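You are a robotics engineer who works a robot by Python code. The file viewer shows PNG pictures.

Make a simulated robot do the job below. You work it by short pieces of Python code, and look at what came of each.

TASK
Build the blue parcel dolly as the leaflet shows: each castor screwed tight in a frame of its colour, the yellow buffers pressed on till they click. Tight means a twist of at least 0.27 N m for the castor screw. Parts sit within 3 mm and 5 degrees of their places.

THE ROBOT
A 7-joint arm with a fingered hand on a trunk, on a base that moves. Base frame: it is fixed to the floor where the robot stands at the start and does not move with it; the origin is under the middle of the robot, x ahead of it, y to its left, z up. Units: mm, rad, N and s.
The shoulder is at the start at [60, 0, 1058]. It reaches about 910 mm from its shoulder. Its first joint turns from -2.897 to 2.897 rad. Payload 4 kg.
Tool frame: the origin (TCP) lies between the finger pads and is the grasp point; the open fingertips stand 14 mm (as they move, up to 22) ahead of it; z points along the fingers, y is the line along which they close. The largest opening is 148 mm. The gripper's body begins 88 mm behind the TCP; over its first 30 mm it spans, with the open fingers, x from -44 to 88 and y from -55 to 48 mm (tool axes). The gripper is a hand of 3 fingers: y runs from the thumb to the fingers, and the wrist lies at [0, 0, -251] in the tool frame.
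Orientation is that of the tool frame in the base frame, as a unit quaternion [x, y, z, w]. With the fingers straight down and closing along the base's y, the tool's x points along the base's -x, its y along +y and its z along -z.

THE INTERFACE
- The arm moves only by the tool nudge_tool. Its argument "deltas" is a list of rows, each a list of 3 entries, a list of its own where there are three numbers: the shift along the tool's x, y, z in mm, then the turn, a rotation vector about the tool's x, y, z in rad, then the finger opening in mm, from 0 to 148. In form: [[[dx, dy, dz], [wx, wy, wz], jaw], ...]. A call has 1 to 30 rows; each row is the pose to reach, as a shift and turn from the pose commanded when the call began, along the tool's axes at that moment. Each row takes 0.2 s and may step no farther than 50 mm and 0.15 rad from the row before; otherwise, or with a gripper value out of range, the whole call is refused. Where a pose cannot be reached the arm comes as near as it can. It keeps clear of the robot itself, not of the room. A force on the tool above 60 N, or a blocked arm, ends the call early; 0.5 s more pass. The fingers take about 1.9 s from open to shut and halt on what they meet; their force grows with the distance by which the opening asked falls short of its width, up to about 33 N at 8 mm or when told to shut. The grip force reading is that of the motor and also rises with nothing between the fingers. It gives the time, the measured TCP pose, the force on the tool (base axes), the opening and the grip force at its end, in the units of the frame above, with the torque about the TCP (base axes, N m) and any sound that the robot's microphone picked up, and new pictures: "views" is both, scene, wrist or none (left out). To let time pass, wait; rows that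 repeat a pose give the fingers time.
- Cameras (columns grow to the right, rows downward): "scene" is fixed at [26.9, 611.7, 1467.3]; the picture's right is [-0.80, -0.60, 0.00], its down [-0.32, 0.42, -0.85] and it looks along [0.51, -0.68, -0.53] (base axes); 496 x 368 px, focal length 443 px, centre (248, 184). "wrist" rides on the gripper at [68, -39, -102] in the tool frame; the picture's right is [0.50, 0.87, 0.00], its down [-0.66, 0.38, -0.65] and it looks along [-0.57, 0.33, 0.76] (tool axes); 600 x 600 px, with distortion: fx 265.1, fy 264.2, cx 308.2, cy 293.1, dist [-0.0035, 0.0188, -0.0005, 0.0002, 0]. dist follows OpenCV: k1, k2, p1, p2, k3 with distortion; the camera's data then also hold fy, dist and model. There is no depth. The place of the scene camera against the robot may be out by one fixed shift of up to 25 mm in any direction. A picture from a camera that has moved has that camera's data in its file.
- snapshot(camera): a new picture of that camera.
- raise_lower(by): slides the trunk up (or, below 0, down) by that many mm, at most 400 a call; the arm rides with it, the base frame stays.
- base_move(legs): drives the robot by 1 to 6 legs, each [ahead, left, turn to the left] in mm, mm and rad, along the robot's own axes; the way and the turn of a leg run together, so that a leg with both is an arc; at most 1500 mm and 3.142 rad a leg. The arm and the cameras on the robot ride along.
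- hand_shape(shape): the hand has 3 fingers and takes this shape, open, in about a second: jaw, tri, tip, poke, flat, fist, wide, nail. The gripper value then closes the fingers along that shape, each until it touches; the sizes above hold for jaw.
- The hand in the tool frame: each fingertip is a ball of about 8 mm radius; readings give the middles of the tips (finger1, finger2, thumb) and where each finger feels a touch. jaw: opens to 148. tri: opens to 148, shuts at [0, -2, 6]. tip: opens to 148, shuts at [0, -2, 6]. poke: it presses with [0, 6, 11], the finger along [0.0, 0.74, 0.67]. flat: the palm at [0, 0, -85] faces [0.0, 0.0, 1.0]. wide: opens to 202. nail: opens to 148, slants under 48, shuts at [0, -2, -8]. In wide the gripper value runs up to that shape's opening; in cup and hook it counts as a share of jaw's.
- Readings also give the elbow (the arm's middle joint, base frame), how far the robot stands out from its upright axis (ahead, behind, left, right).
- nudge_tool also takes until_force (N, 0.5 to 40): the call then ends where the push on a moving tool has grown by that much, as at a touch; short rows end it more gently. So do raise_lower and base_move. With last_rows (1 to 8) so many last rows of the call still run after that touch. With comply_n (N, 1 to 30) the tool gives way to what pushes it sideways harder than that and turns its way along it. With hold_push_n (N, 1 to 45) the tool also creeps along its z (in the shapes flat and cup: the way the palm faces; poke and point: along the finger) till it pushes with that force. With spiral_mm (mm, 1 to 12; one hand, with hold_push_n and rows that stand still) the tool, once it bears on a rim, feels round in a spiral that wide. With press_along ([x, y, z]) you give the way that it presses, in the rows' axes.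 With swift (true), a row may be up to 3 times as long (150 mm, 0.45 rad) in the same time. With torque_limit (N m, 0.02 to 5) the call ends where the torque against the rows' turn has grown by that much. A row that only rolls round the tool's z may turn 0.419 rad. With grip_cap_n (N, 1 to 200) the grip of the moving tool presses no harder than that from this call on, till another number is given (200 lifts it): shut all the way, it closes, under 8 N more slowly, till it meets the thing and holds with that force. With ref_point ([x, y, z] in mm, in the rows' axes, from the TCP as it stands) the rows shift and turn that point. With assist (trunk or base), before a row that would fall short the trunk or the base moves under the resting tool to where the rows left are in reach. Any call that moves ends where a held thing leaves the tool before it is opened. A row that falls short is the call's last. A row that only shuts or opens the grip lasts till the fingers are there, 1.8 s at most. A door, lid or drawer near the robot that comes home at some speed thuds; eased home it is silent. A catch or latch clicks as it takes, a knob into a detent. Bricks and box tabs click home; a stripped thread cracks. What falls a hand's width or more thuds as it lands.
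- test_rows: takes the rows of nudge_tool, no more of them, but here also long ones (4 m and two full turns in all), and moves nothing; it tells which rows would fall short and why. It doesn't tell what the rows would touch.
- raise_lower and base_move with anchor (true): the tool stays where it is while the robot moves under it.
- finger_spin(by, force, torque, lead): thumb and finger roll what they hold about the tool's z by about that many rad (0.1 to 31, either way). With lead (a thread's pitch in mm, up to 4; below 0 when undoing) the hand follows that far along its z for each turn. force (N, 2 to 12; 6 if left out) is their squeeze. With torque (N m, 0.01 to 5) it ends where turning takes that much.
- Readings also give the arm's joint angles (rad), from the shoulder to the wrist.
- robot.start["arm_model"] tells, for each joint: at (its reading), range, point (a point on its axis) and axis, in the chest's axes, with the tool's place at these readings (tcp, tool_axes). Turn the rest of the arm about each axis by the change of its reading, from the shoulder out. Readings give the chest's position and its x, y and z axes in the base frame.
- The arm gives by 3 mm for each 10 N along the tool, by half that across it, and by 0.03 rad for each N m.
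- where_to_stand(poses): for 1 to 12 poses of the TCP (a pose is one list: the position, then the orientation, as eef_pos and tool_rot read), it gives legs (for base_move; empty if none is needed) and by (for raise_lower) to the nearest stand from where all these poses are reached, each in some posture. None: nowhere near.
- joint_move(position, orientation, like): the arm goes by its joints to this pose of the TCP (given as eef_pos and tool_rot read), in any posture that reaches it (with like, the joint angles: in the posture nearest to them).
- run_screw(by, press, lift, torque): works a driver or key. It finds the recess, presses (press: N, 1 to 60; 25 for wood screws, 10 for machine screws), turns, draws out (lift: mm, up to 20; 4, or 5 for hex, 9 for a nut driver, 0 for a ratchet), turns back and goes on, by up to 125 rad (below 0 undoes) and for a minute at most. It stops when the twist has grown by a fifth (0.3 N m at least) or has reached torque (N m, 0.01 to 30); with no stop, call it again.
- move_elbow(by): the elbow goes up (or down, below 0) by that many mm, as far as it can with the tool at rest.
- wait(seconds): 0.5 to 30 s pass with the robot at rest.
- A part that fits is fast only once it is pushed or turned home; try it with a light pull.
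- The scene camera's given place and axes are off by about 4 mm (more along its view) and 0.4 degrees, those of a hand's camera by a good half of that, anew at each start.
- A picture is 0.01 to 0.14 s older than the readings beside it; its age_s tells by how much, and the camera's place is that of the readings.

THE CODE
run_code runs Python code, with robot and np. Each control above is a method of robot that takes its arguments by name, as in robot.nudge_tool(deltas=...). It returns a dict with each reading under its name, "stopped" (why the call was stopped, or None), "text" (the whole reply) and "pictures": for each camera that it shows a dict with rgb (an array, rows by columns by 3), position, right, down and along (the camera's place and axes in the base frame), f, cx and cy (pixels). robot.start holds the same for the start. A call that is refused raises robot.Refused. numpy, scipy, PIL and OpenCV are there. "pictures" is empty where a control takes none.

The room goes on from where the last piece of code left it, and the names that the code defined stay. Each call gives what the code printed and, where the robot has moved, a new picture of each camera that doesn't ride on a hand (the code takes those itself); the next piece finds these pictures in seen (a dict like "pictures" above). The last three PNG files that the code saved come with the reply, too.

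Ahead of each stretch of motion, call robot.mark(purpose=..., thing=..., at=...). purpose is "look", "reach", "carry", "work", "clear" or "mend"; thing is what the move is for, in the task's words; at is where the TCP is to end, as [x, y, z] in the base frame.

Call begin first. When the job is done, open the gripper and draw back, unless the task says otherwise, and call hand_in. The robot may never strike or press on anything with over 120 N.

Request:
begin()

```text
The code runs in /workdir/runs/start0.
clock: 0.0
eef_pos: [259.7, -220.4, 1159.0]
tool_rot: [0.0, 1.0, 0.0, 0.0]
wrist_force: [0.3, -0.2, -0.2]
wrist_torque: [-0.01, 0.01, -0.05]
opening: 147.9
grasp_force: 0.3
shape: jaw
fingertips: [[70.7, 41.3, 6.4], [-71.1, 40.8, 6.0], [0.8, -82.9, 5.2]]
joint angles: [0.281, -0.218, -0.45, 1.829, -0.094, 1.51, -2.288]
elbow: [17.8, -4.0, 1394.8]
trunk travel left (down, up): [-493.0, 97.0]
robot x, y, heading: [-2.1, -1.2, -0.002]
stands out: [342.0, 285.0, 320.0, 311.0]
chest position: [0.6, 0.1, 1058.8]
chest axes: [[1.0, 0.0, 0.0], [0.0, 1.0, 0.0], [0.0, 0.0, 1.0]]
at 0 s; pictures: scene
```

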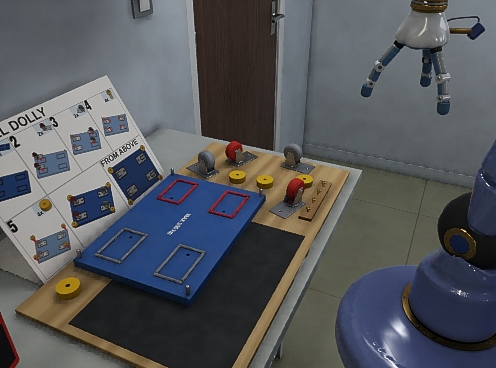

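```python
from PIL import Image
import cv2, json
print({k:(v if k not in ('pictures',) else None) for k,v in robot.start.items()})
s=robot.snapshot(camera='scene'); w=robot.snapshot(camera='wrist')
ps=s['pictures']['scene']; pw=w['pictures']['wrist']
for p in (ps,pw): print({k:v for k,v in p.items() if k!='rgb'})
Image.fromarray(ps['rgb']).resize((1488,1104),Image.LANCZOS).save('s.png')
Image.fromarray(pw['rgb']).resize((1200,1200),Image.LANCZOS).save('w.png')
```

```text
{'stopped': None, 'text': 'clock: 0.0\neef_pos: [259.7, -220.4, 1159.0]\ntool_rot: [0.0, 1.0, 0.0, 0.0]\nwrist_force: [0.3, -0.2, -0.2]\nwrist_torque: [-0.01, 0.01, -0.05]\nopening: 147.9\ngrasp_force: 0.3\nshape: jaw\nfingertips: [[70.7, 41.3, 6.4], [-71.1, 40.8, 6.0], [0.8, -82.9, 5.2]]\njoint angles: [0.281, -0.218, -0.45, 1.829, -0.094, 1.51, -2.288]\nelbow: [17.8, -4.0, 1394.8]\ntrunk travel left (down, up): [-493.0, 97.0]\nrobot x, y, heading: [-2.1, -1.2, -0.002]\nstands out: [342.0, 285.0, 320.0, 311.0]\nchest position: [0.6, 0.1, 1058.8]\nchest axes: [[1.0, 0.0, 0.0], [0.0, 1.0, 0.0], [0.0, 0.0, 1.0]]', 'clock': 0.0, 'eef_pos': [259.7, -220.4, 1159.0], 'tool_rot': [0.0, 1.0, 0.0, 0.0], 'wrist_force': [0.3, -0.2, -0.2], 'wrist_torque': [-0.01, 0.01, -0.05], 'opening': 147.9, 'grasp_force': 0.3, 'shape': 'jaw', 'fingertips': [[70.7, 41.3, 6.4], [-71.1, 40.8, 6.0], [0.8, -82.9, 5.2]], 'joint angles': [0.281, -0.218, -0.45, 1.829, -0.094, 1.51, -2.288], 'elbow': [17.8, -4.0, 1394.8], 'trunk travel left (down, up)': [-493.0, 97.0], 'robot x, y, heading': [-2.1, -1.2, -0.002], 'stands out': [342.0, 285.0, 320.0, 311.0], 'chest position': [0.6, 0.1, 1058.8], 'chest axes': [[1.0, 0.0, 0.0], [0.0, 1.0, 0.0], [0.0, 0.0, 1.0]], 'pictures': None, 'arm_model': {'at': [0.281, -0.21782, -0.45082, 1.82911, -0.0946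, 1.50936, -2.28743], 'range': [[-2.86234, 2.86234], [-1.46608, 2.05949], [-2.56563, 2.56563], [0.03491, 2.56563], [-2.86234, 2.86234], [-2.00713, 2.00713], [-3.00197, 3.00197]], 'point': [[60.0, 0.0, -161.7], [60.0, 0.0, 0.2], [39.1, 6.0, 98.8], [16.6, -4.0, 335.9], [93.9, -76.0, 365.9], [259.3, -220.2, 352.4], [259.3, -220.2, 282.4]], 'axis': [[0.0, 0.0, -1.0], [0.2774, 0.9608, 0.0], [-0.2076, 0.0599, 0.9764], [0.6584, 0.7467, 0.0942], [0.7525, -0.6558, -0.0614], [0.657, 0.7539, -0.0001], [-0.0001, 0.0, -1.0]], 'slides': [False, False, False, False, False, False, False], 'tcp': [259.3, -220.2, 101.7], 'tool_axes': [[-1.0, 0.0001, 0.0001], [0.0001, 1.0, 0.0], [-0.0001, 0.0, -1.0]]}}
{'position': array([  26.9,  611.7, 1467.3]), 'right': array([-0.8015, -0.598 ,  0.    ]), 'down': array([-0.3168,  0.4246, -0.8482]), 'along': array([ 0.5072, -0.6798, -0.5297]), 'f': 443.0, 'cx': 248.0, 'cy': 184.0, 'age_s': 0.018}
{'position': array([ 189.7, -260.5, 1260.1]), 'right': array([-4.998e-01,  8.662e-01, -1.000e-04]), 'down': array([0.6556, 0.3783, 0.6534]), 'along': array([ 0.566 ,  0.3266, -0.757 ]), 'f': 265.1, 'cx': 308.2, 'cy': 293.1, 'fy': 264.2, 'dist': array([-0.0035,  0.0188, -0.0005,  0.0002,  0.    ]), 'model': 'radial', 'age_s': 0.019}
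at 0 s; pictures: s.png, w.png
```

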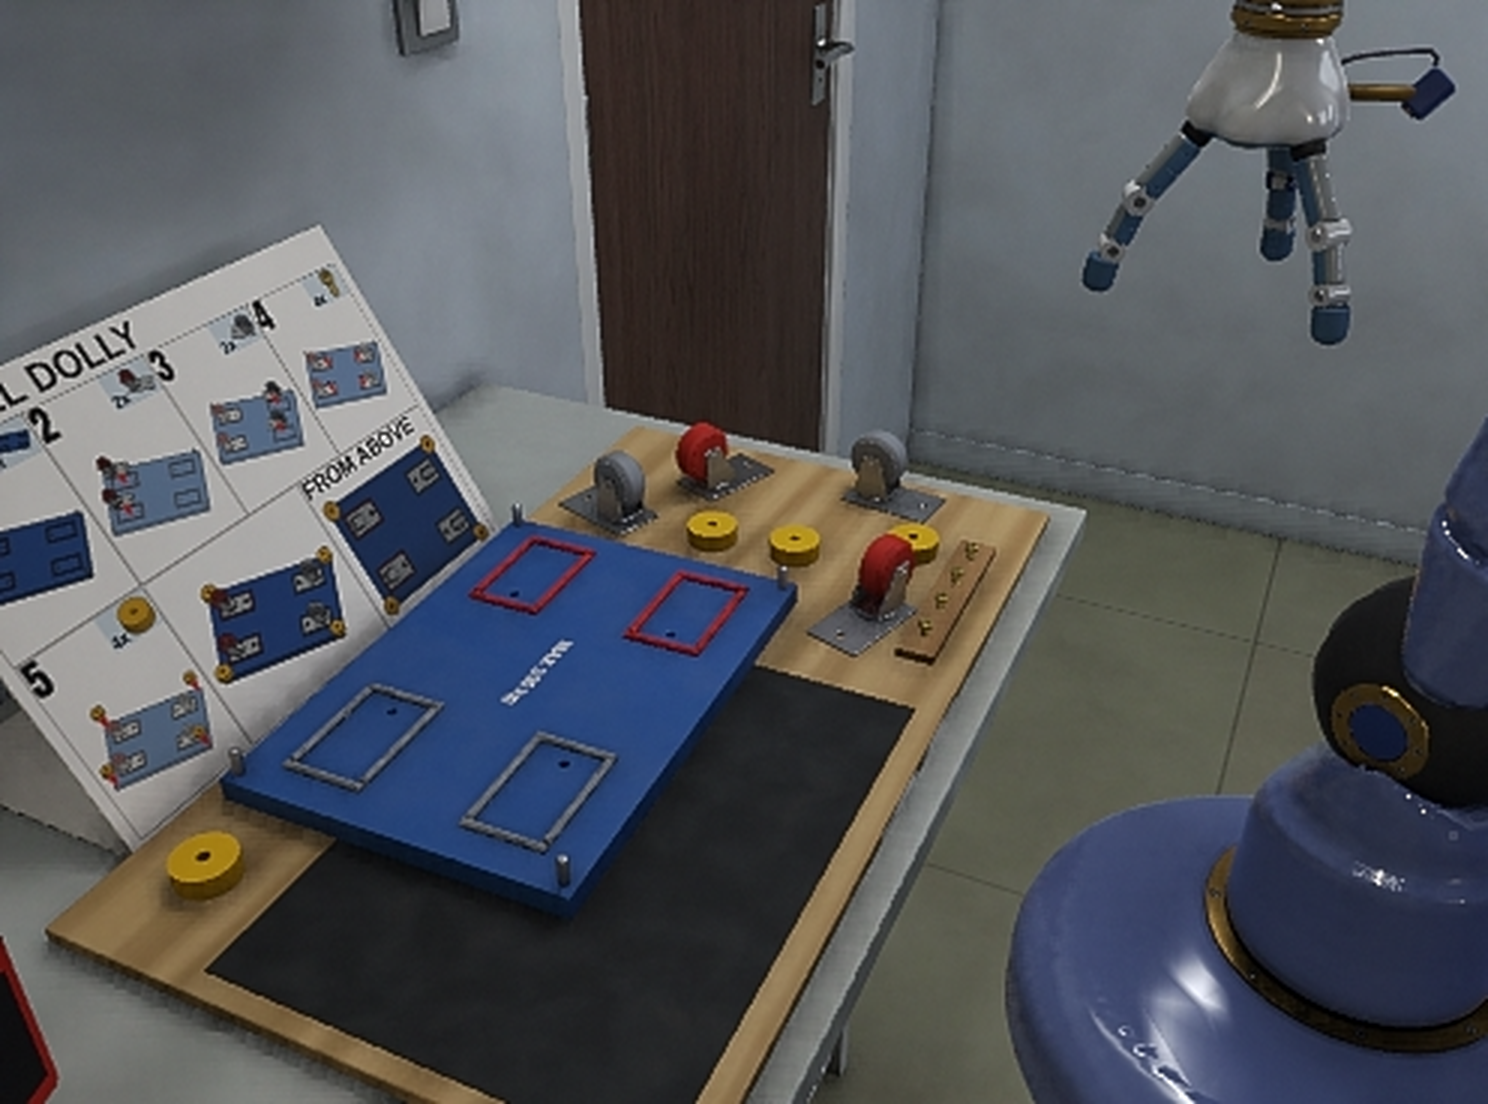

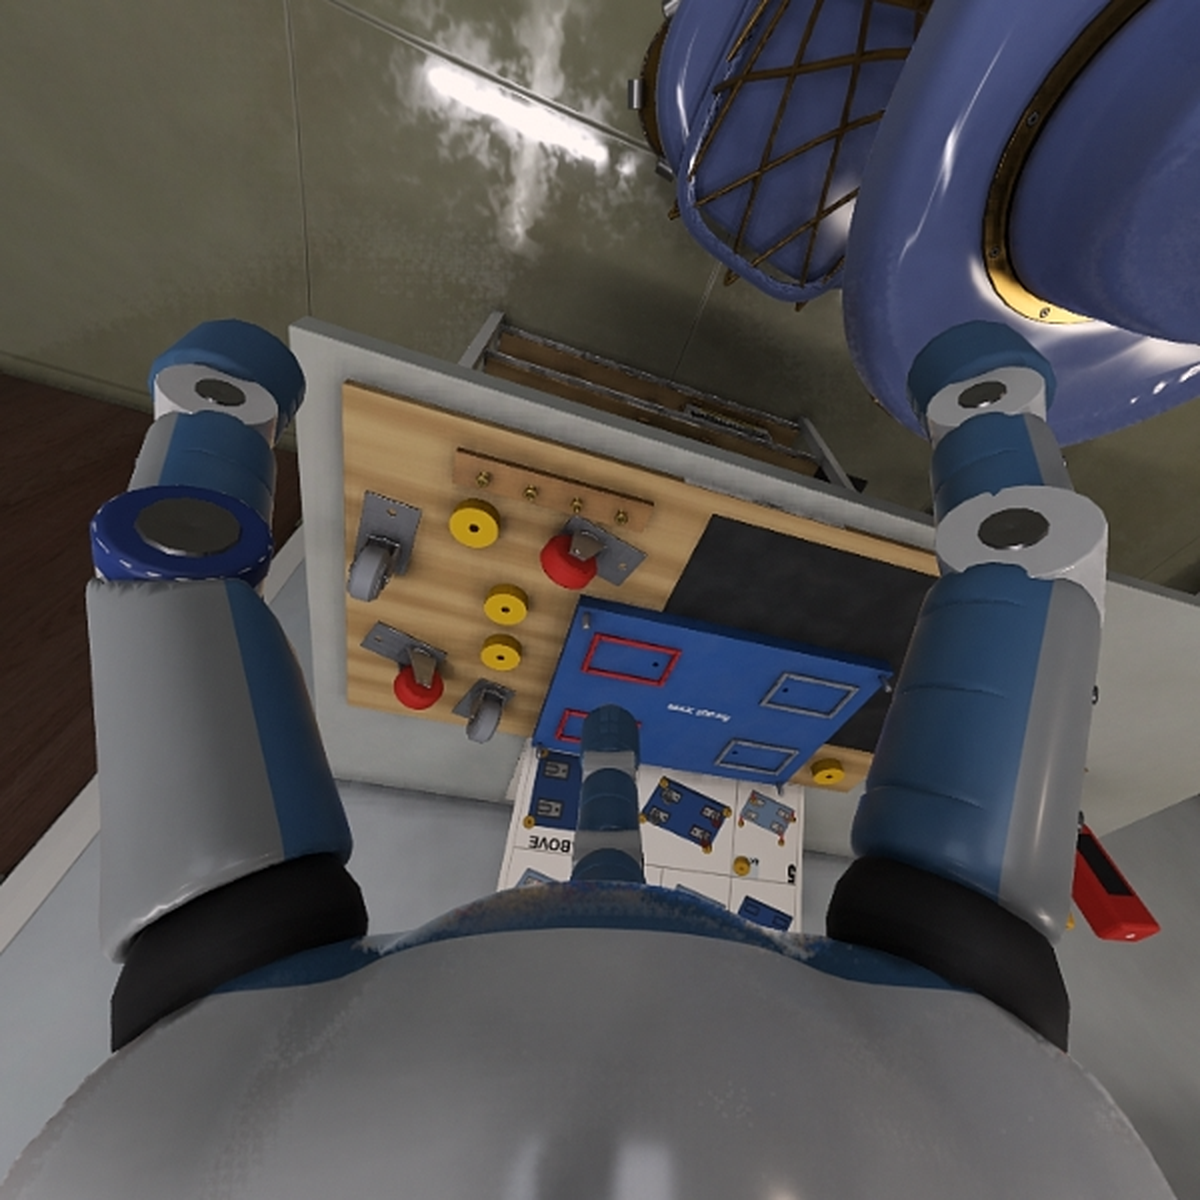

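```python
from scipy.spatial.transform import Rotation as Rot
from scipy.optimize import least_squares
def snap(cam,n=4):
    ims=[]
    for i in range(n):
        p=robot.snapshot(camera=cam)['pictures'][cam]; ims.append(p['rgb'].astype(float))
    p=dict(p); p['rgb']=np.clip(np.mean(ims,0)+0.5,0,255).astype(np.uint8); return p
def crop(p,box,k,name,grid=None,gain=1.0):
    im=p['rgb'] if isinstance(p,dict) else p
    x0,y0,x1,y1=box
    c=im[y0:y1,x0:x1]
    c=cv2.resize(c,None,fx=k,fy=k,interpolation=cv2.INTER_CUBIC)
    if gain!=1: c=np.clip(c.astype(float)*gain,0,255).astype(np.uint8)
    c=np.ascontiguousarray(c)
    if grid:
        for x in range((x0//grid+1)*grid,x1,grid):
            X=int((x-x0+0.5)*k); cv2.line(c,(X,0),(X,10),(255,255,0),1); cv2.putText(c,str(x),(X-12,24),0,0.45,(255,255,0),1)
        for y in range((y0//grid+1)*grid,y1,grid):
            Y=int((y-y0+0.5)*k); cv2.line(c,(0,Y),(10,Y),(255,255,0),1); cv2.putText(c,str(y),(12,Y+4),0,0.45,(255,255,0),1)
    Image.fromarray(c).save(name); return c
S0=snap('scene',8); W0=snap('wrist',8)
crop(S0,(0,70,180,300),6,'a.png',20,1.3)
crop(S0,(160,130,360,240),7,'b.png',10,1.2)
crop(W0,(160,180,460,480),4,'c.png',20,1.2)
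```

```text
at 0 s; pictures: a.png, b.png, c.png
```

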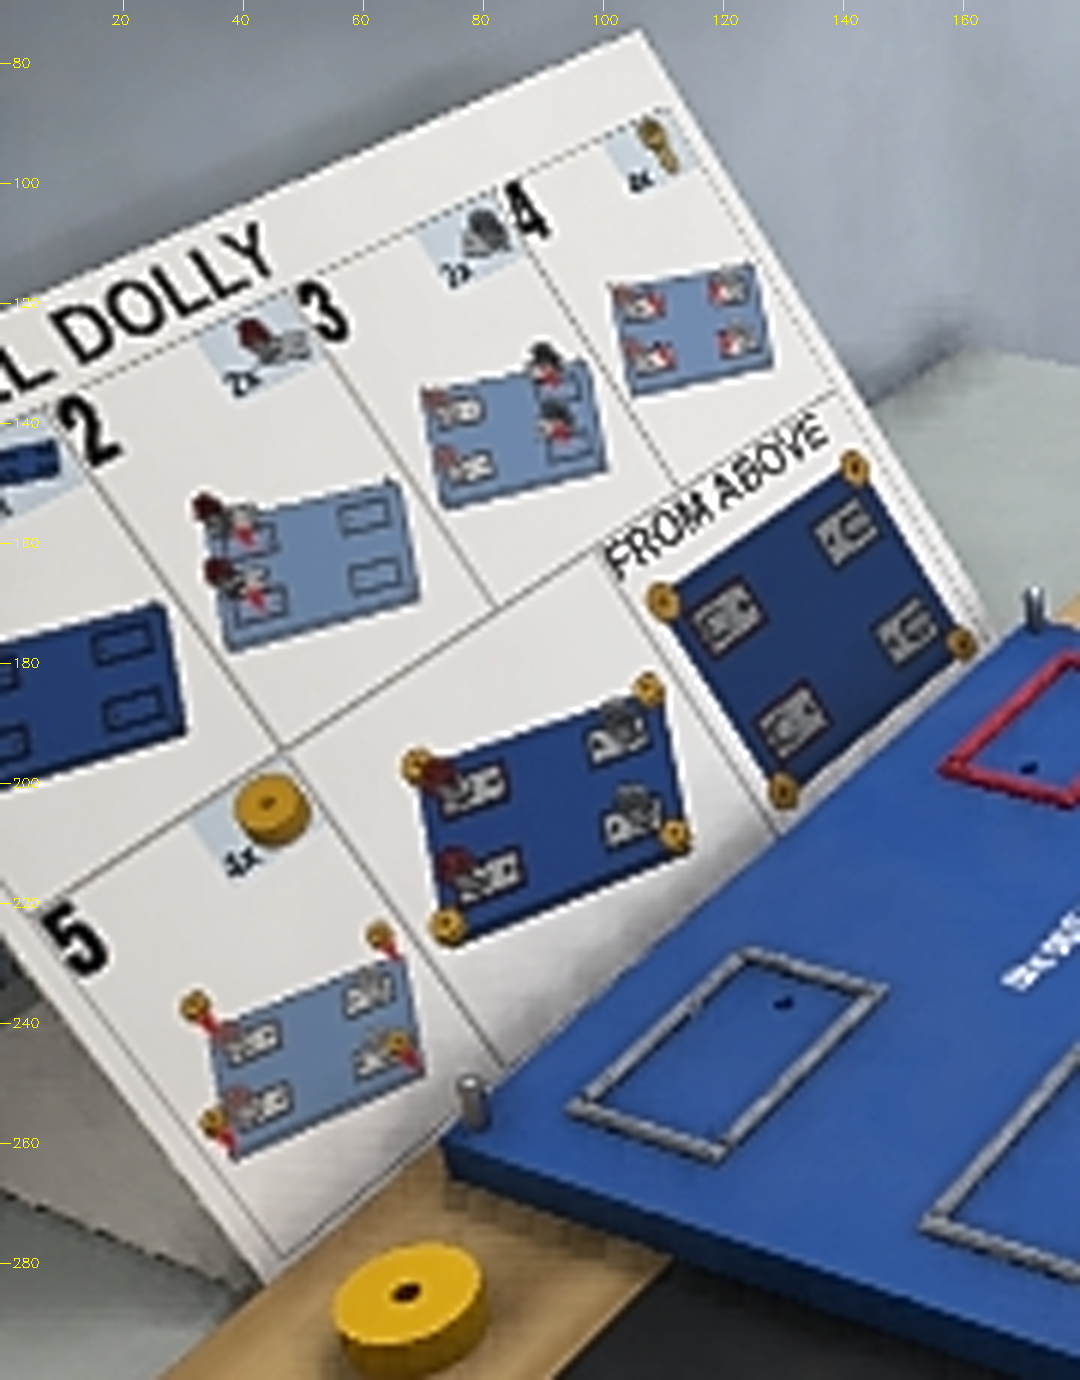

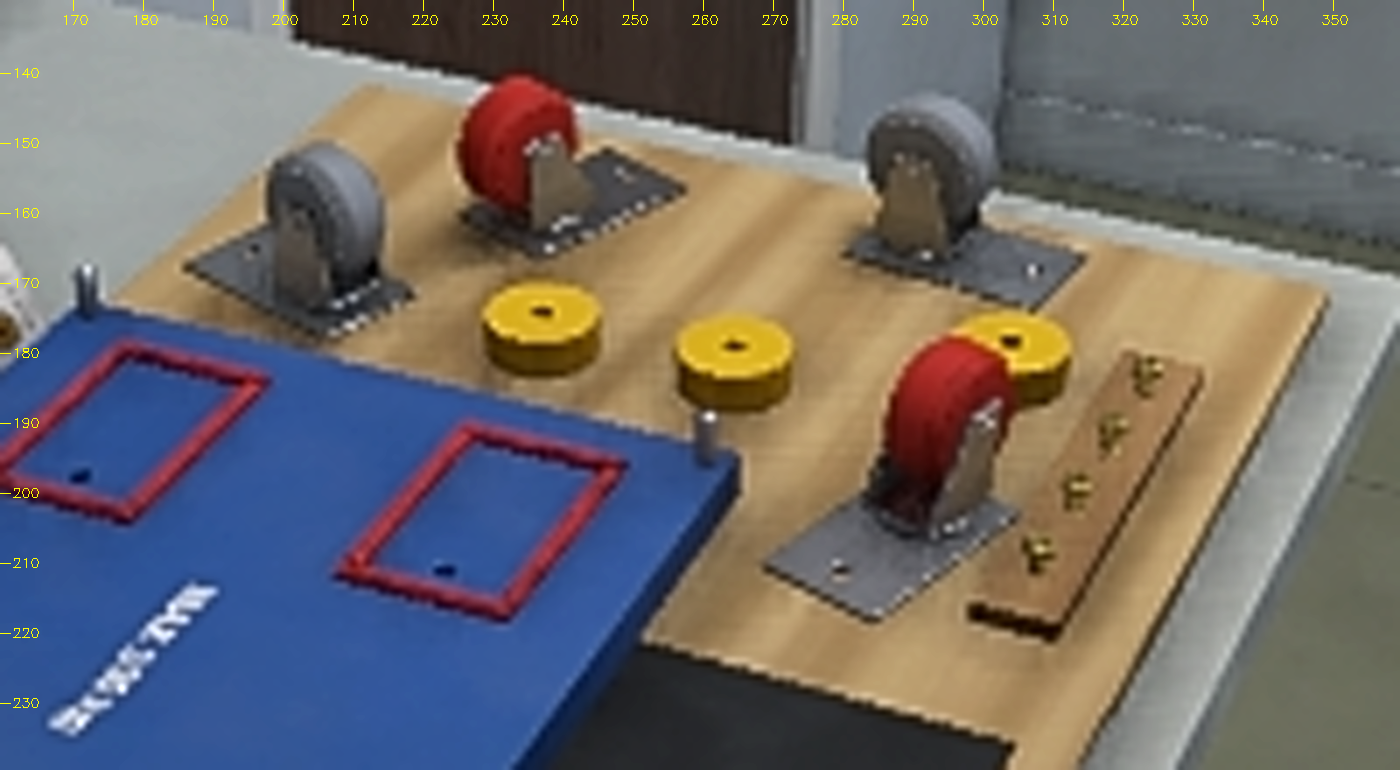

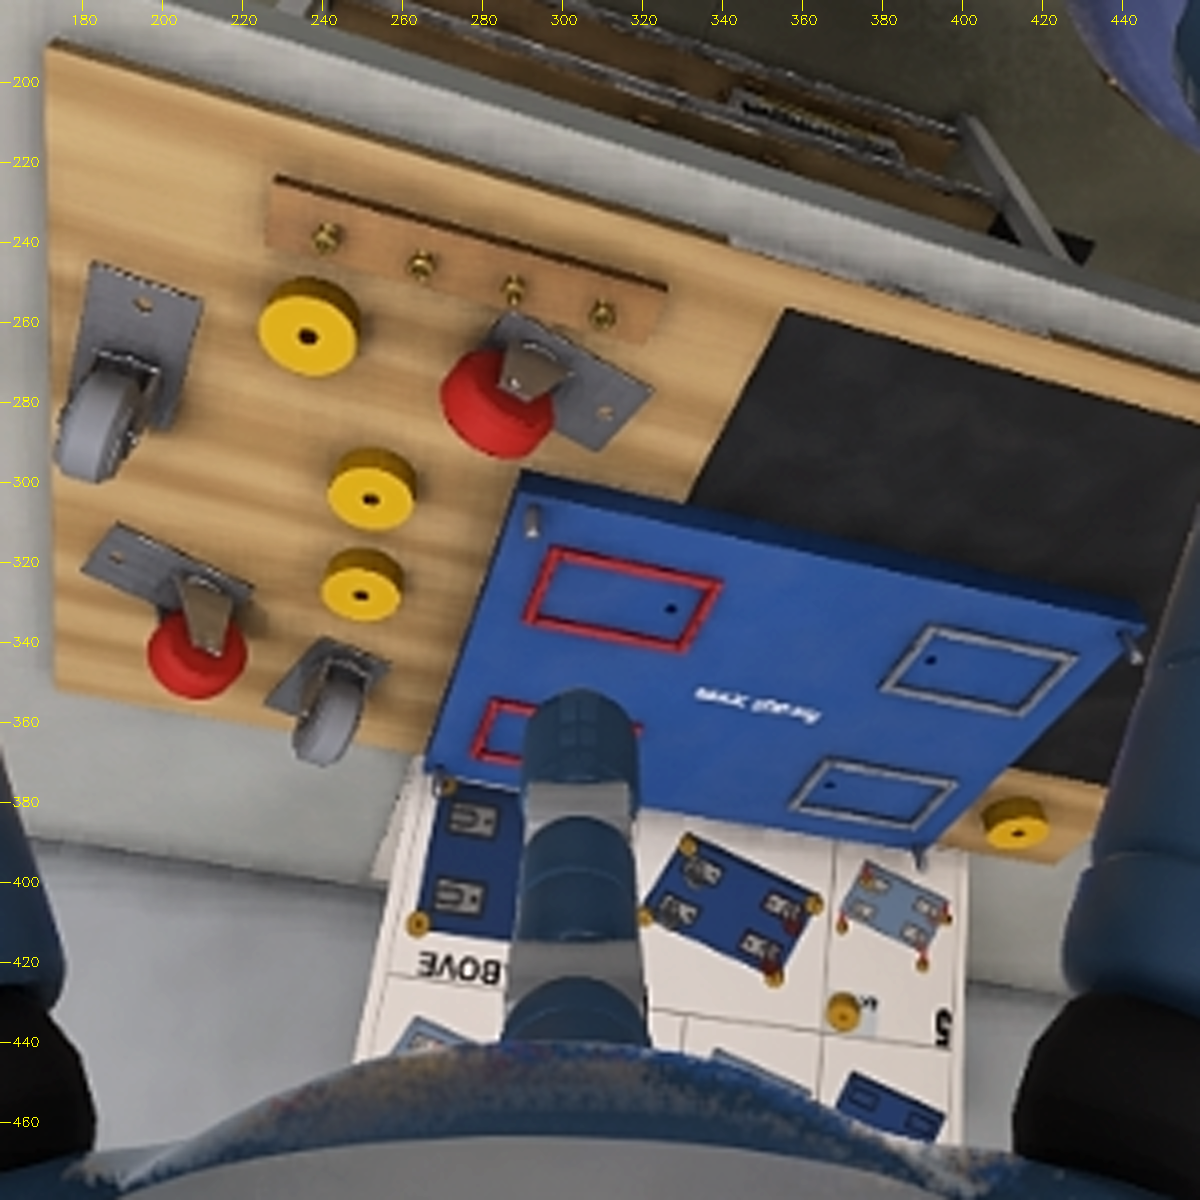

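```python
def ray(p,u,v):
    if 'dist' in p:
        K=np.array([[p['f'],0,p['cx']],[0,p['fy'],p['cy']],[0,0,1.]])
        x,y=cv2.undistortPoints(np.array([[[u,v]]],float),K,np.array(p['dist'],float)).ravel()
    else: x=(u-p['cx'])/p['f']; y=(v-p['cy'])/p['f']
    d=x*np.array(p['right'])+y*np.array(p['down'])+np.array(p['along']); return np.array(p['position'],float),d/np.linalg.norm(d)
def proj(p,X):
    X=np.atleast_2d(np.array(X,float))-np.array(p['position'])
    z=X@np.array(p['along']); x=X@np.array(p['right'])/z; y=X@np.array(p['down'])/z
    if 'dist' in p:
        k1,k2,p1,p2,k3=p['dist']; r=x*x+y*y; c=1+k1*r+k2*r*r+k3*r**3
        x,y=x*c+2*p1*x*y+p2*(r+2*x*x), y*c+p1*(r+2*y*y)+2*p2*x*y
    return np.stack([p['cx']+p['f']*x,p['cy']+p.get('fy',p['f'])*y],1)
def onz(p,u,v,z):
    o,d=ray(p,u,v); return o+d*(z-o[2])/d[2]
def tri(*obs):
    A=np.zeros((3,3)); b=np.zeros(3); rs=[ray(*o) for o in obs]
    for o,d in rs:
        M=np.eye(3)-np.outer(d,d); A+=M; b+=M@o
    X=np.linalg.solve(A,b); return X,[round(float(np.linalg.norm(np.cross(X-o,d))),1) for o,d in rs]
np.set_printoptions(precision=1,suppress=True,linewidth=160)
def sb(x,y): return (160+x/7-0.5,130+y/7-0.5)
def wc(x,y): return (160+x/4-0.5,180+y/4-0.5)
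def sa(x,y): return (x/6-0.5,70+y/6-0.5)
P={'buf1':(sb(1011,342),wc(308,336)),'buf2':(sb(735,346),wc(371,499)),'buf3':(sb(542,312),wc(361,595)),'buf4':(sa(406,1292),wc(1018,832)),
'holeRn':(sb(445,571),wc(671,608)),'holeGf':(sa(784,1003),wc(829,785)),'holeGn':((563/3-.5,764/3-.5),wc(931,660)),
'redA_hole':(sb(840,570),wc(605,413)),'redB_hole':(sb(625,173),wc(117,557)),'greyA_hole':(sb(1033,270),wc(144,304)),
'board corner':(sb(1329,291),wc(46,50)),'mat':(sb(1015,745),wc(786,309)),
'scr1':(sb(1147,368),wc(326,240)),'scr2':(sb(1113,428),wc(421,267)),'scr3':(sb(1077,486),wc(513,292)),'scr4':(sb(1038,548),wc(602,317)),
'pinRn':(sb(708,415),wc(532,533)),'pinGn':((562/3-.5,858/3-.5),wc(1137,657)),'pinGf':(sa(470,1082),wc(922,864)),'deckRn':(sb(740,455),wc(517,488))}
for k,(a,b) in P.items(): print(k,*tri((S0,*a),(W0,*b)))
crop(W0,(500,380,600,500),8,'a.png',20,1.2)
crop(W0,(220,215,335,300),11,'b.png',10,1.2)
```

```text
buf1 [ 480.4 -237.6  884.7] [5.4, 5.4]
buf2 [ 559.4 -177.1  883. ] [5.9, 5.9]
buf3 [ 630.  -154.6  882.1] [6.3, 6.3]
buf4 [639.5 337.4 877.2] [6.8, 6.8]
holeRn [553.1  -5.8 884.2] [6.0, 6.0]
holeGf [650.8 179.4 882.6] [6.2, 6.2]
holeGn [518.1 147.9 882.8] [6.0, 6.0]
redA_hole [462.7 -99.8 870.6] [5.3, 5.3]
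redB_hole [ 682.4 -276.3  869.8] [7.2, 7.2]
greyA_hole [ 509.  -304.3  873.5] [5.9, 5.9]
board corner [ 415.3 -363.1  871.9] [3.6, 3.6]
mat [372.8 -59.7 867.7] [4.0, 4.0]
scr1 [ 430.5 -247.5  887.6] [5.4, 5.4]
scr2 [ 423.4 -209.5  885.5] [4.7, 4.7]
scr3 [ 415.7 -171.4  884.9] [4.8, 4.8]
scr4 [ 408.3 -133.   884.4] [4.8, 4.8]
pinRn [ 521.4 -106.4  904.3] [5.9, 5.9]
pinGn [445.4 223.1 901. ] [6.4, 6.4]
pinGf [681.1 279.9 898.4] [7.9, 7.9]
deckRn [ 516.  -118.5  884.1] [6.0, 6.0]
at 0 s; pictures: a.png, b.png
```

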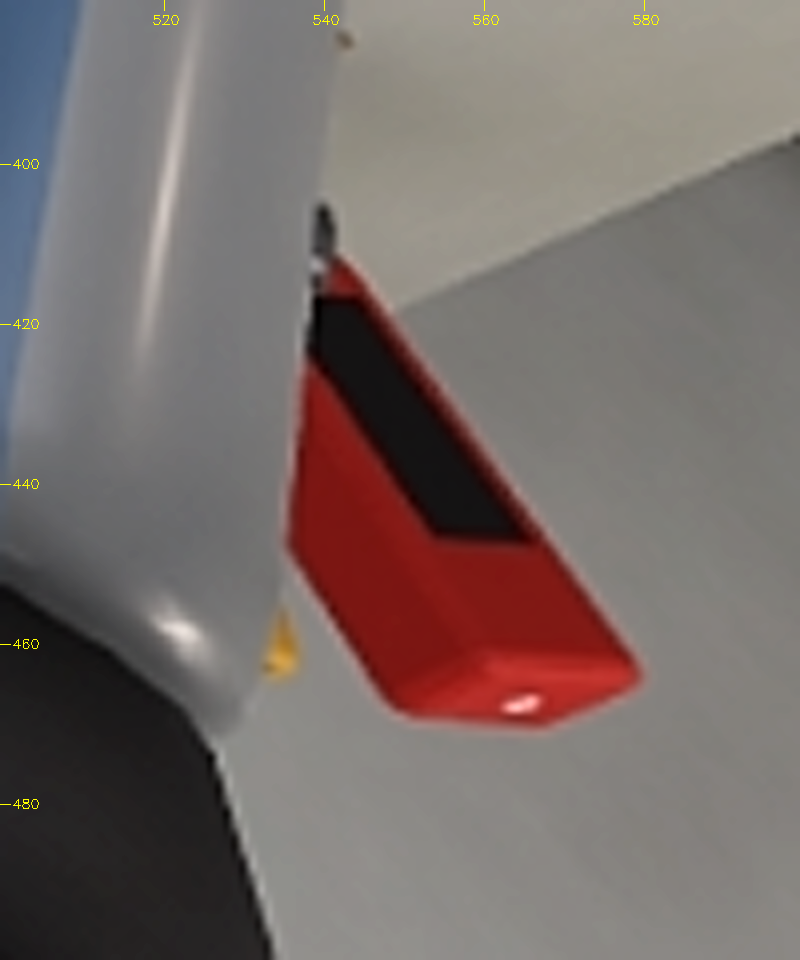

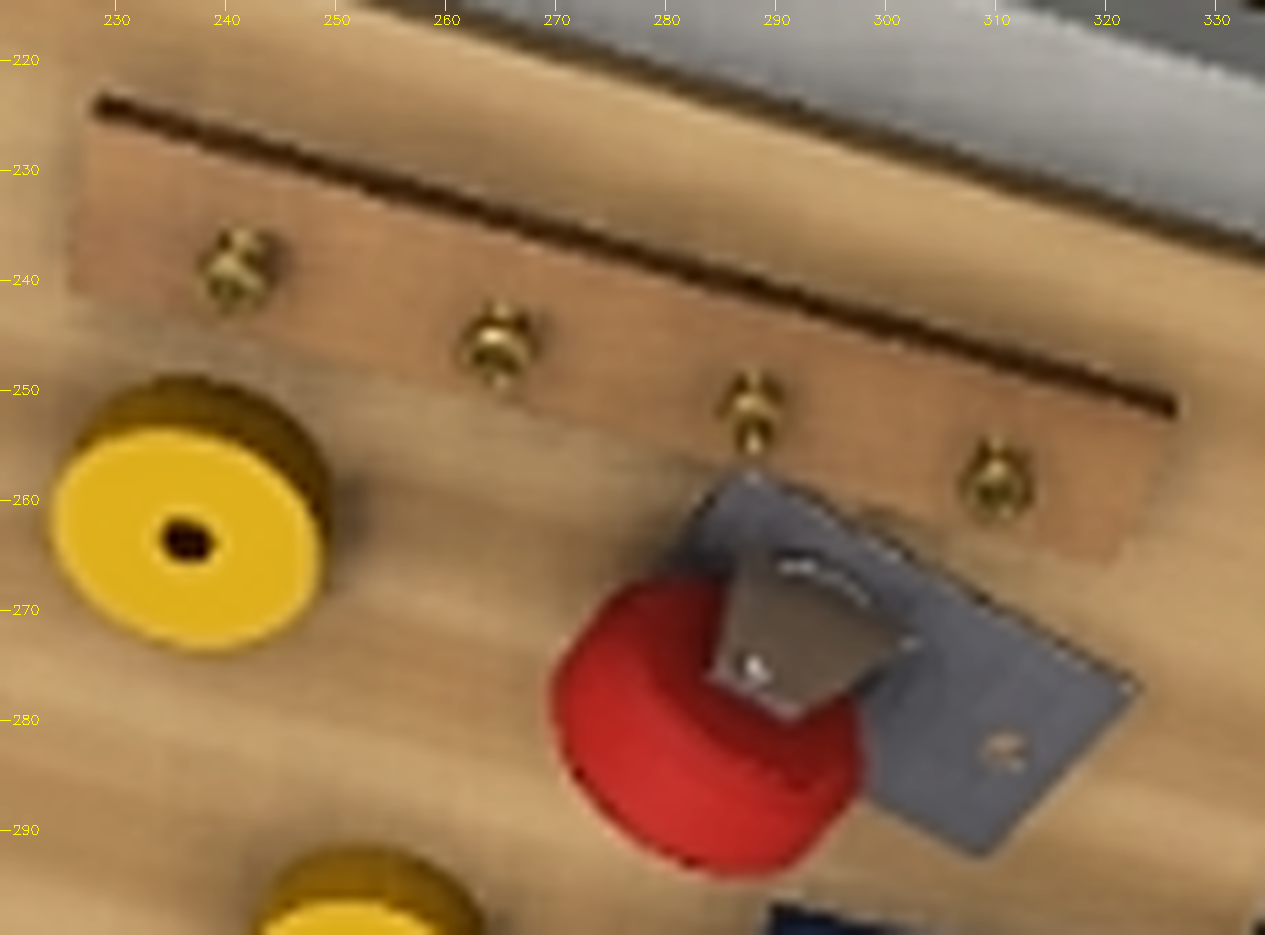

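```python
crop(S0,(340,0,496,130),8,'a.png',10,1.3)
tips=np.array([[189,-179.1,1152.6],[330.8,-179.6,1153],[258.9,-303.3,1153.8]])
print(proj(S0,tips))
tp=np.array([[1330/3-.5,327/3-.5],[1098/3-.5,274/3-.5],[1277/3-.5,244/3-.5]]); print(tp)
def adj(p,x):
    q=dict(p); R=Rot.from_rotvec(x[3:6]).as_matrix(); q['position']=np.array(p['position'])+x[:3]
    for k in ('right','down','along'): q[k]=R@np.array(p[k])
    return q
keys=[k for k in P if k not in ('board corner','mat','pinGf') and not k.startswith('scr')]
def res(x):
    S=adj(S0,x); r=[]
    for k in keys:
        X,_=tri((S,*P[k][0]),(W0,*P[k][1])); r+=list(proj(S,X)[0]-P[k][0])+list(proj(W0,X)[0]-P[k][1])
    r+=list((proj(S,tips)-tp).ravel()*0.5); r+=list(x[:3]/15*0.4)+list(x[3:]/0.007*0.4)
    return r
f=least_squares(res,np.zeros(6),x_scale=[1,1,1,.001,.001,.001]); print(f.x[:3],f.x[3:]*1000,np.std(f.fun))
S0c=adj(S0,f.x)
for k,(a,b) in P.items(): print(k,*tri((S0c,*a),(W0,*b)))
print('table edge',[onz(S0c,u/3,v/3,858) for u,v in [(1085,511),(800,1100),(483,385)]])
for X in [(700,-240,900),(750,-50,890),(681,280,890),(640,337,880),(410,-133,885)]:
    print(X,robot.where_to_stand(poses=[list(X)+[0,1,0,0]])['text'])
```

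```text
[[441.2 116.3]
 [366.5  98.5]
 [424.7  88.1]]
[[442.8 108.5]
 [365.5  90.8]
 [425.2  80.8]]
[ -1.8  -9.3 -16.7] [1.1 0.4 2.4] 0.13063319569691123
buf1 [ 480.5 -237.4  875.4] [0.0, 0.0]
buf2 [ 558.  -176.3  875.5] [0.3, 0.3]
buf3 [ 627.7 -153.8  875.4] [0.3, 0.3]
buf4 [632.6 334.5 874.3] [0.1, 0.1]
holeRn [549.9  -4.8 878.6] [0.2, 0.2]
holeGf [645.  178.3 878.7] [0.5, 0.5]
holeGn [513.7 148.1 878.8] [0.0, 0.0]
redA_hole [461.1 -98.3 863.5] [0.0, 0.0]
redB_hole [ 681.  -276.   862.2] [0.4, 0.4]
greyA_hole [ 510.  -305.1  863.3] [0.3, 0.3]
board corner [ 417.7 -366.3  858.7] [0.8, 0.8]
mat [371.2 -57.5 860.7] [0.4, 0.4]
scr1 [ 431.1 -247.5  877.5] [0.5, 0.5]
scr2 [ 423.4 -208.8  876. ] [0.2, 0.2]
scr3 [ 415.3 -170.2  876.1] [0.0, 0.0]
scr4 [ 407.4 -131.3  876.2] [0.0, 0.0]
pinRn [ 519.4 -105.2  897.5] [0.1, 0.1]
pinGn [440.9 222.9 897.7] [0.7, 0.7]
pinGf [674.2 277.5 894.9] [1.0, 1.0]
deckRn [ 514.3 -117.3  877. ] [0.1, 0.1]
table edge [array([ 392.8, -389.9,  858. ]), array([256.5, 246.9, 858. ]), array([1011.2, -254.9,  858. ])]
(700, -240, 900) legs: [[225.0, 0.0, 0.0]]
by: -100.0
(750, -50, 890) legs: [[225.0, 0.0, 0.0]]
by: -100.0
(681, 280, 890) legs: [[150.0, 150.0, 0.0]]
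by: -100.0
(640, 337, 880) legs: [[150.0, 75.0, 0.0]]
by: -100.0
(410, -133, 885) legs: []
by: 0.0
at 0 s; pictures: scene, a.png
```

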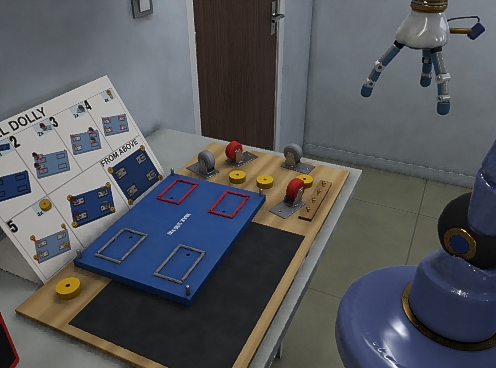

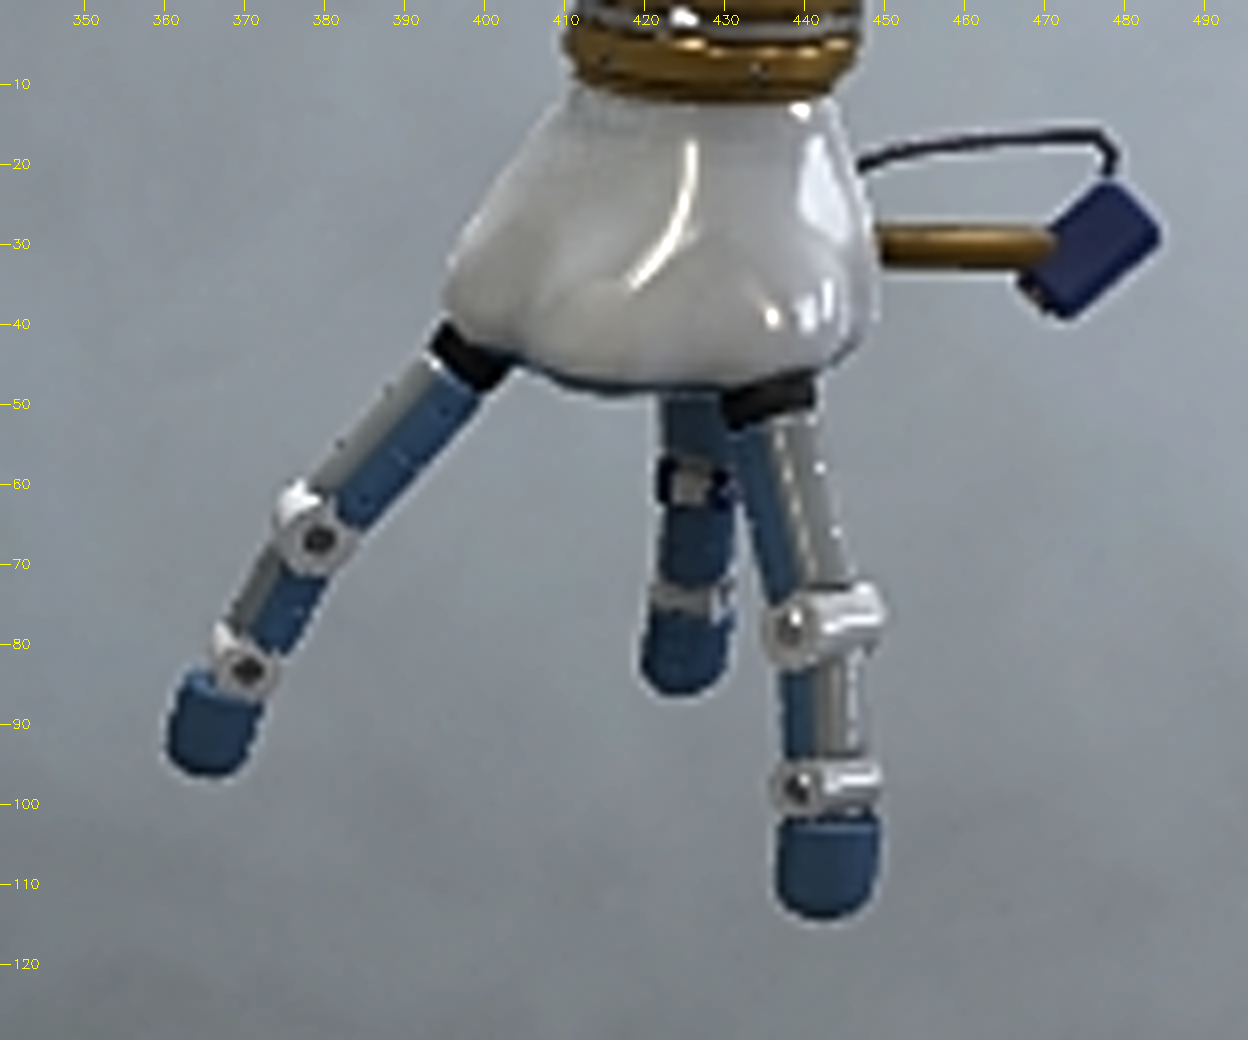

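```python
crop(W0,(220,0,600,300),4,'a.png',20,1.4)
crop(S0,(230,130,496,368),5,'b.png',20,1.4)
# disc outline fit: tangent rays to a circle about the axis
def closest(p,u,v,z):
    X=onz(p,u,v,z); return np.hypot(X[0],X[1])
for z in (700,750,800,850,900):
    print(z,[round(closest(S0c,u/3,v/3,z)) for u,v in [(1007,970),(1040,880),(1130,815),(1230,797),(1030,1090)]],[round(closest(W0,u/2,v/2,z)) for u,v in [(843,290),(860,160),(920,20),(880,400),(1000,450),(1150,425)]])
```

```text
700 [262, 303, 338, 353, 211] [184, 134, 105, 257, 333, 386]
750 [246, 272, 292, 298, 213] [188, 149, 124, 243, 298, 336]
800 [237, 247, 251, 246, 222] [195, 165, 143, 232, 266, 287]
850 [237, 231, 216, 198, 236] [203, 182, 162, 226, 238, 242]
900 [245, 226, 193, 161, 255] [213, 198, 181, 224, 217, 203]
at 0 s; pictures: a.png, b.png
```

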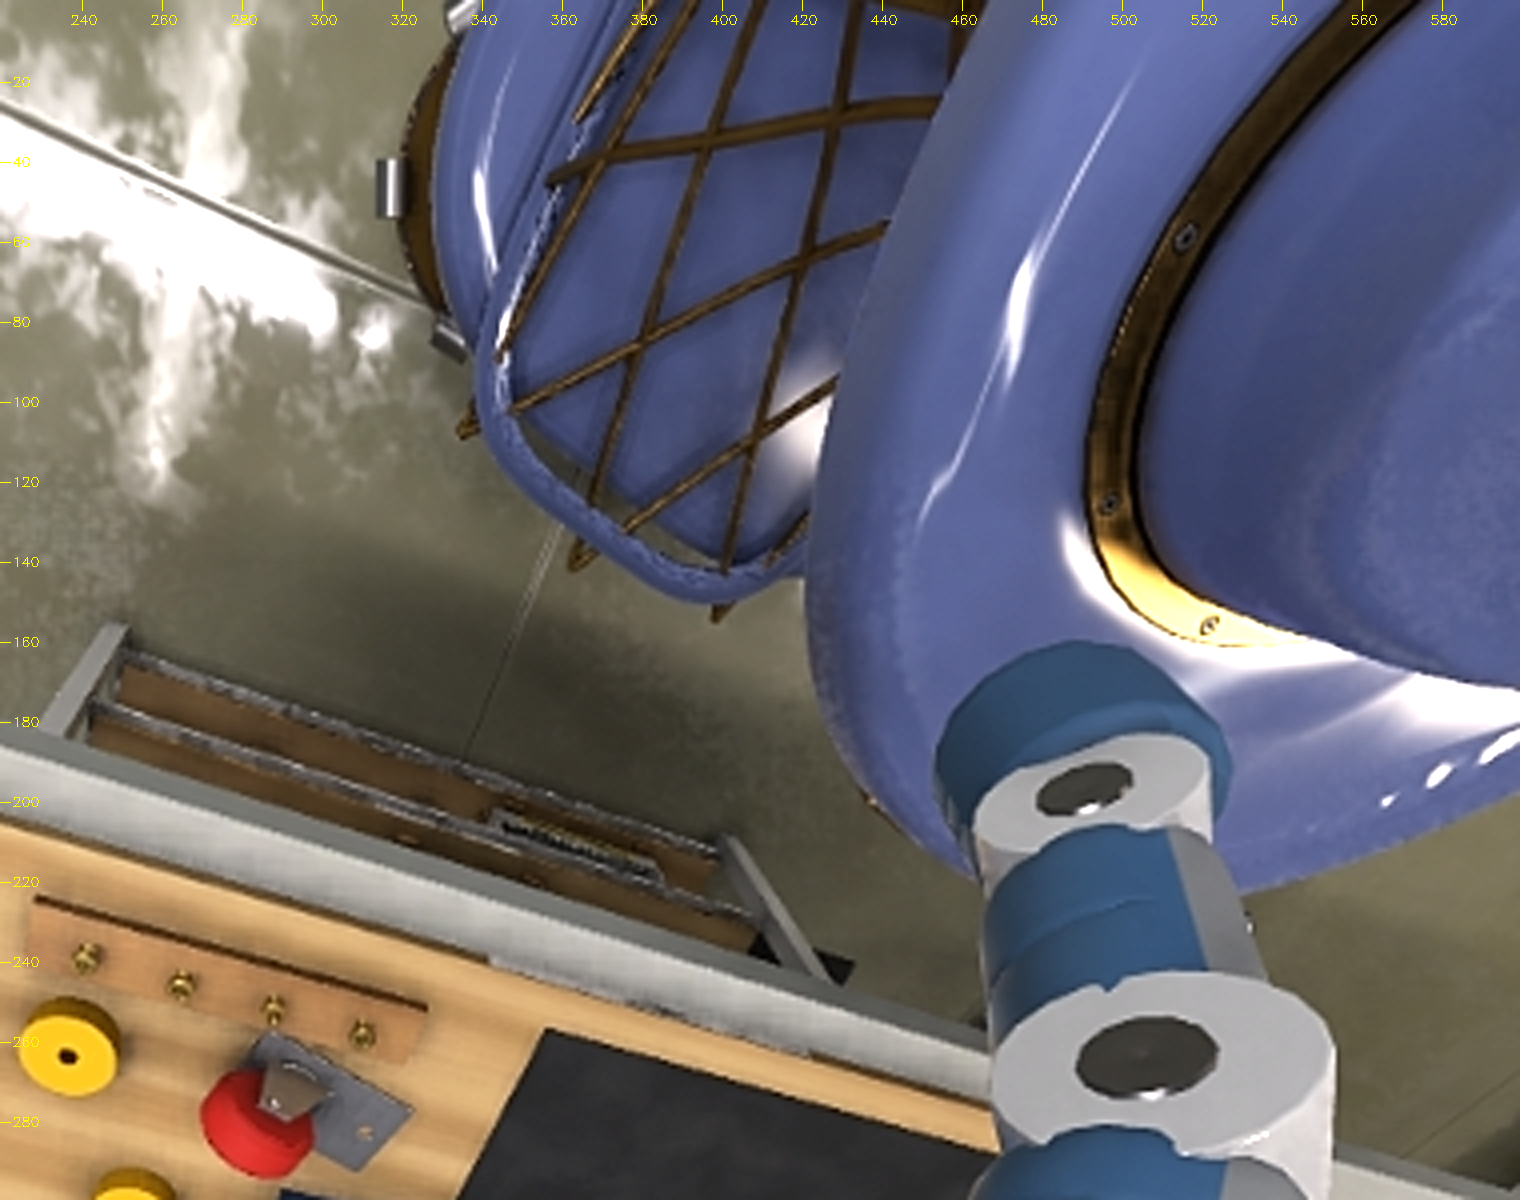

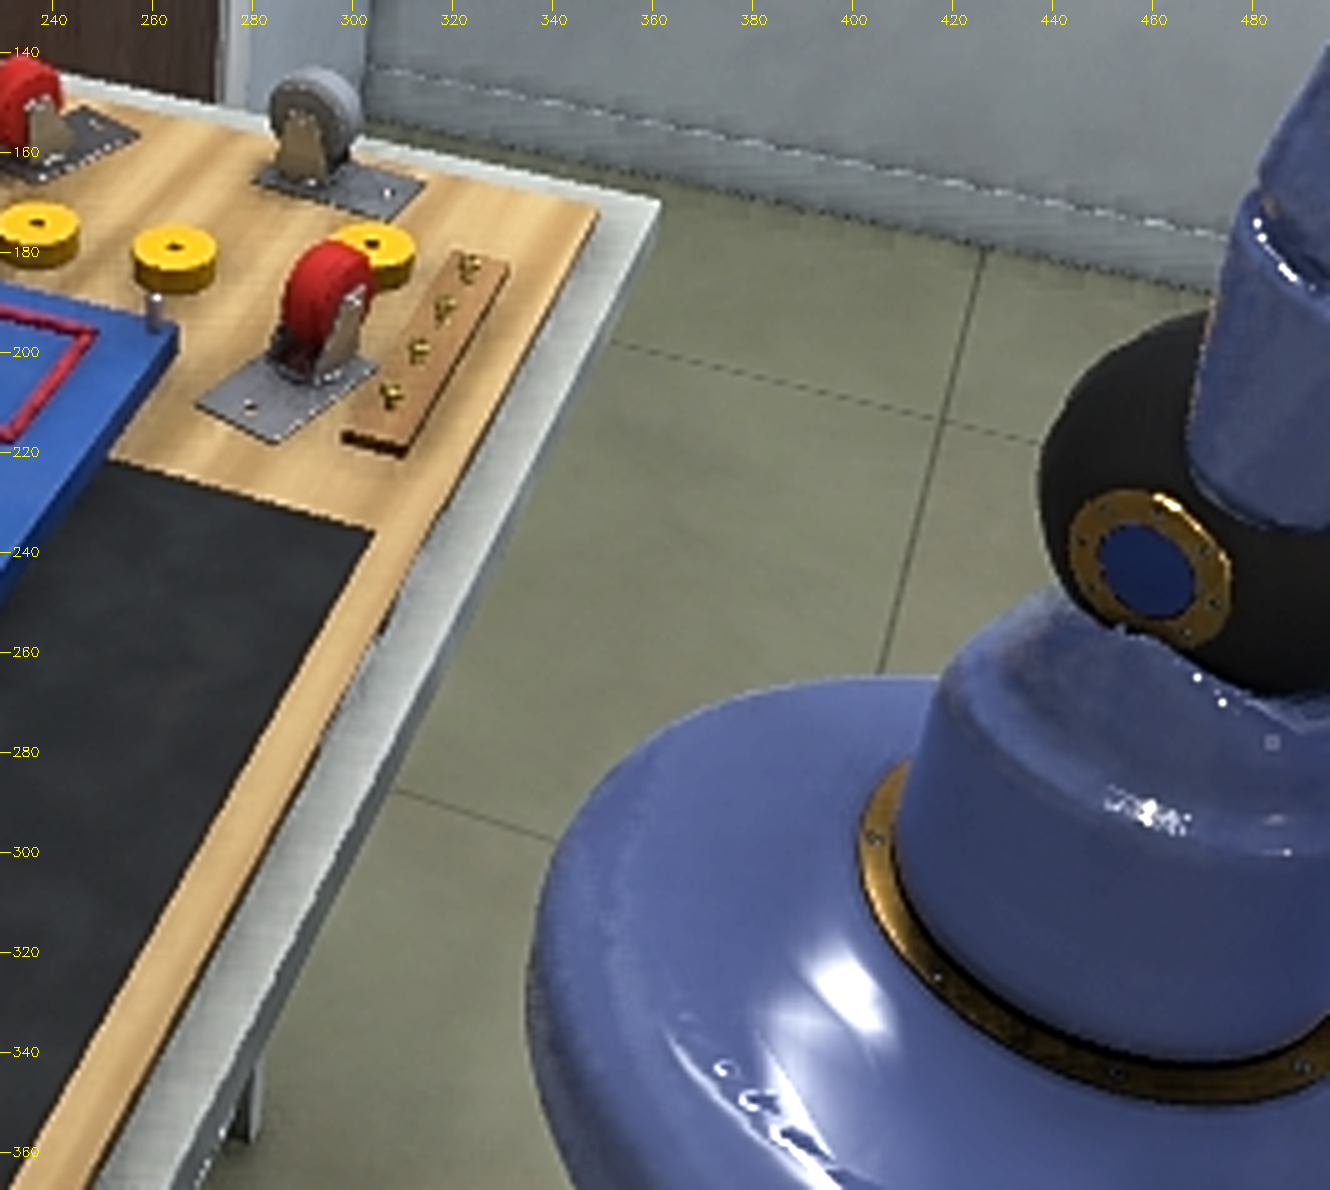

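```python
for z in (850,860):
    print('red thing foot',onz(S0c,18,361,z),onz(W0,542,412,z))
print(tri((S0c,18,361),(W0,542,412)))
o,d=ray(W0,580,464); b=onz(W0,542,412,855); t=(b[:2]-o[:2])@d[:2]/(d[:2]@d[:2]); print('top',o+t*d)
print('legs',onz(W0,249,156,0),onz(W0,400,208,0),onz(S0c,279,358,0))
# ellipsoid fit to the disc's outline
obs=[(S0c,230+x/5-.5,130+y/5-.5) for x,y in [(526,990),(545,880),(600,780),(700,712),(850,677),(930,675),(545,1120),(575,1188)]]+[(W0,220+x/4-.5,y/4-.5) for x,y in [(806,610),(820,470),(870,280),(940,100),(985,5),(830,740),(900,830),(960,875),(1280,885),(1500,800)]]
def r2(x):
    c=np.array([x[0],0,x[1]]); s=np.array([x[2],x[2],x[3]]); r=[]
    for ob in obs:
        o,d=ray(*ob); o=(o-c)/s; d=d/s; d/=np.linalg.norm(d); r.append((np.linalg.norm(np.cross(o,d))-1)*x[2])
    return r
f2=least_squares(r2,[60,820,180,60]); print(f2.x,f2.fun)
print('board edge',[onz(S0c,230+x/5-.5,130+y/5-.5,860) for x,y in [(598,208),(100,1188)]])
print('table top edge',[onz(S0c,230+x/5-.5,130+y/5-.5,852) for x,y in [(660,201),(175,1188)]], [onz(W0,220+x/4-.5,y/4-.5,852) for x,y in [(0,745),(980,1052)]])
print(tri((S0c,230+660/5-.5,130+201/5-.5),(W0,290/2-.5,326/2-.5)))
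crop(S0,(0,260,120,368),8,'a.png',20,1.4)
```

```text
red thing foot [575.7 466.4 850. ] [561.1 836.3 850. ]
red thing foot [566.6 468.7 860. ] [552.  809.6 860. ]
(array([449.7, 496.7, 980.3]), [4.9, 4.9])
top [555.3 823.4 996.5]
legs [ 578.3 -332.6    0. ] [426.9 396.8   0. ] [ 575.5 -326.6    0. ]
[106.6 816.8 124.1 150.8] [ 15.4  12.4   6.1  -7.7 -22.8 -25.6  15.7  14.2 -22.5 -28.4 -16.8   2.9  13.2  -7.7   3.4  10.9  17.9  19.3]
board edge [array([ 416.4, -363. ,  860. ]), array([276.1, 264.3, 860. ])]
table top edge [array([ 398.3, -402.8,  852. ]), array([261.1, 245.9, 852. ])] [array([ 376.2, -307.1,  852. ]), array([285.8, 128.1, 852. ])]
(array([ 400.9, -410.4,  847.4]), [0.3, 0.3])
at 0 s; pictures: a.png
```

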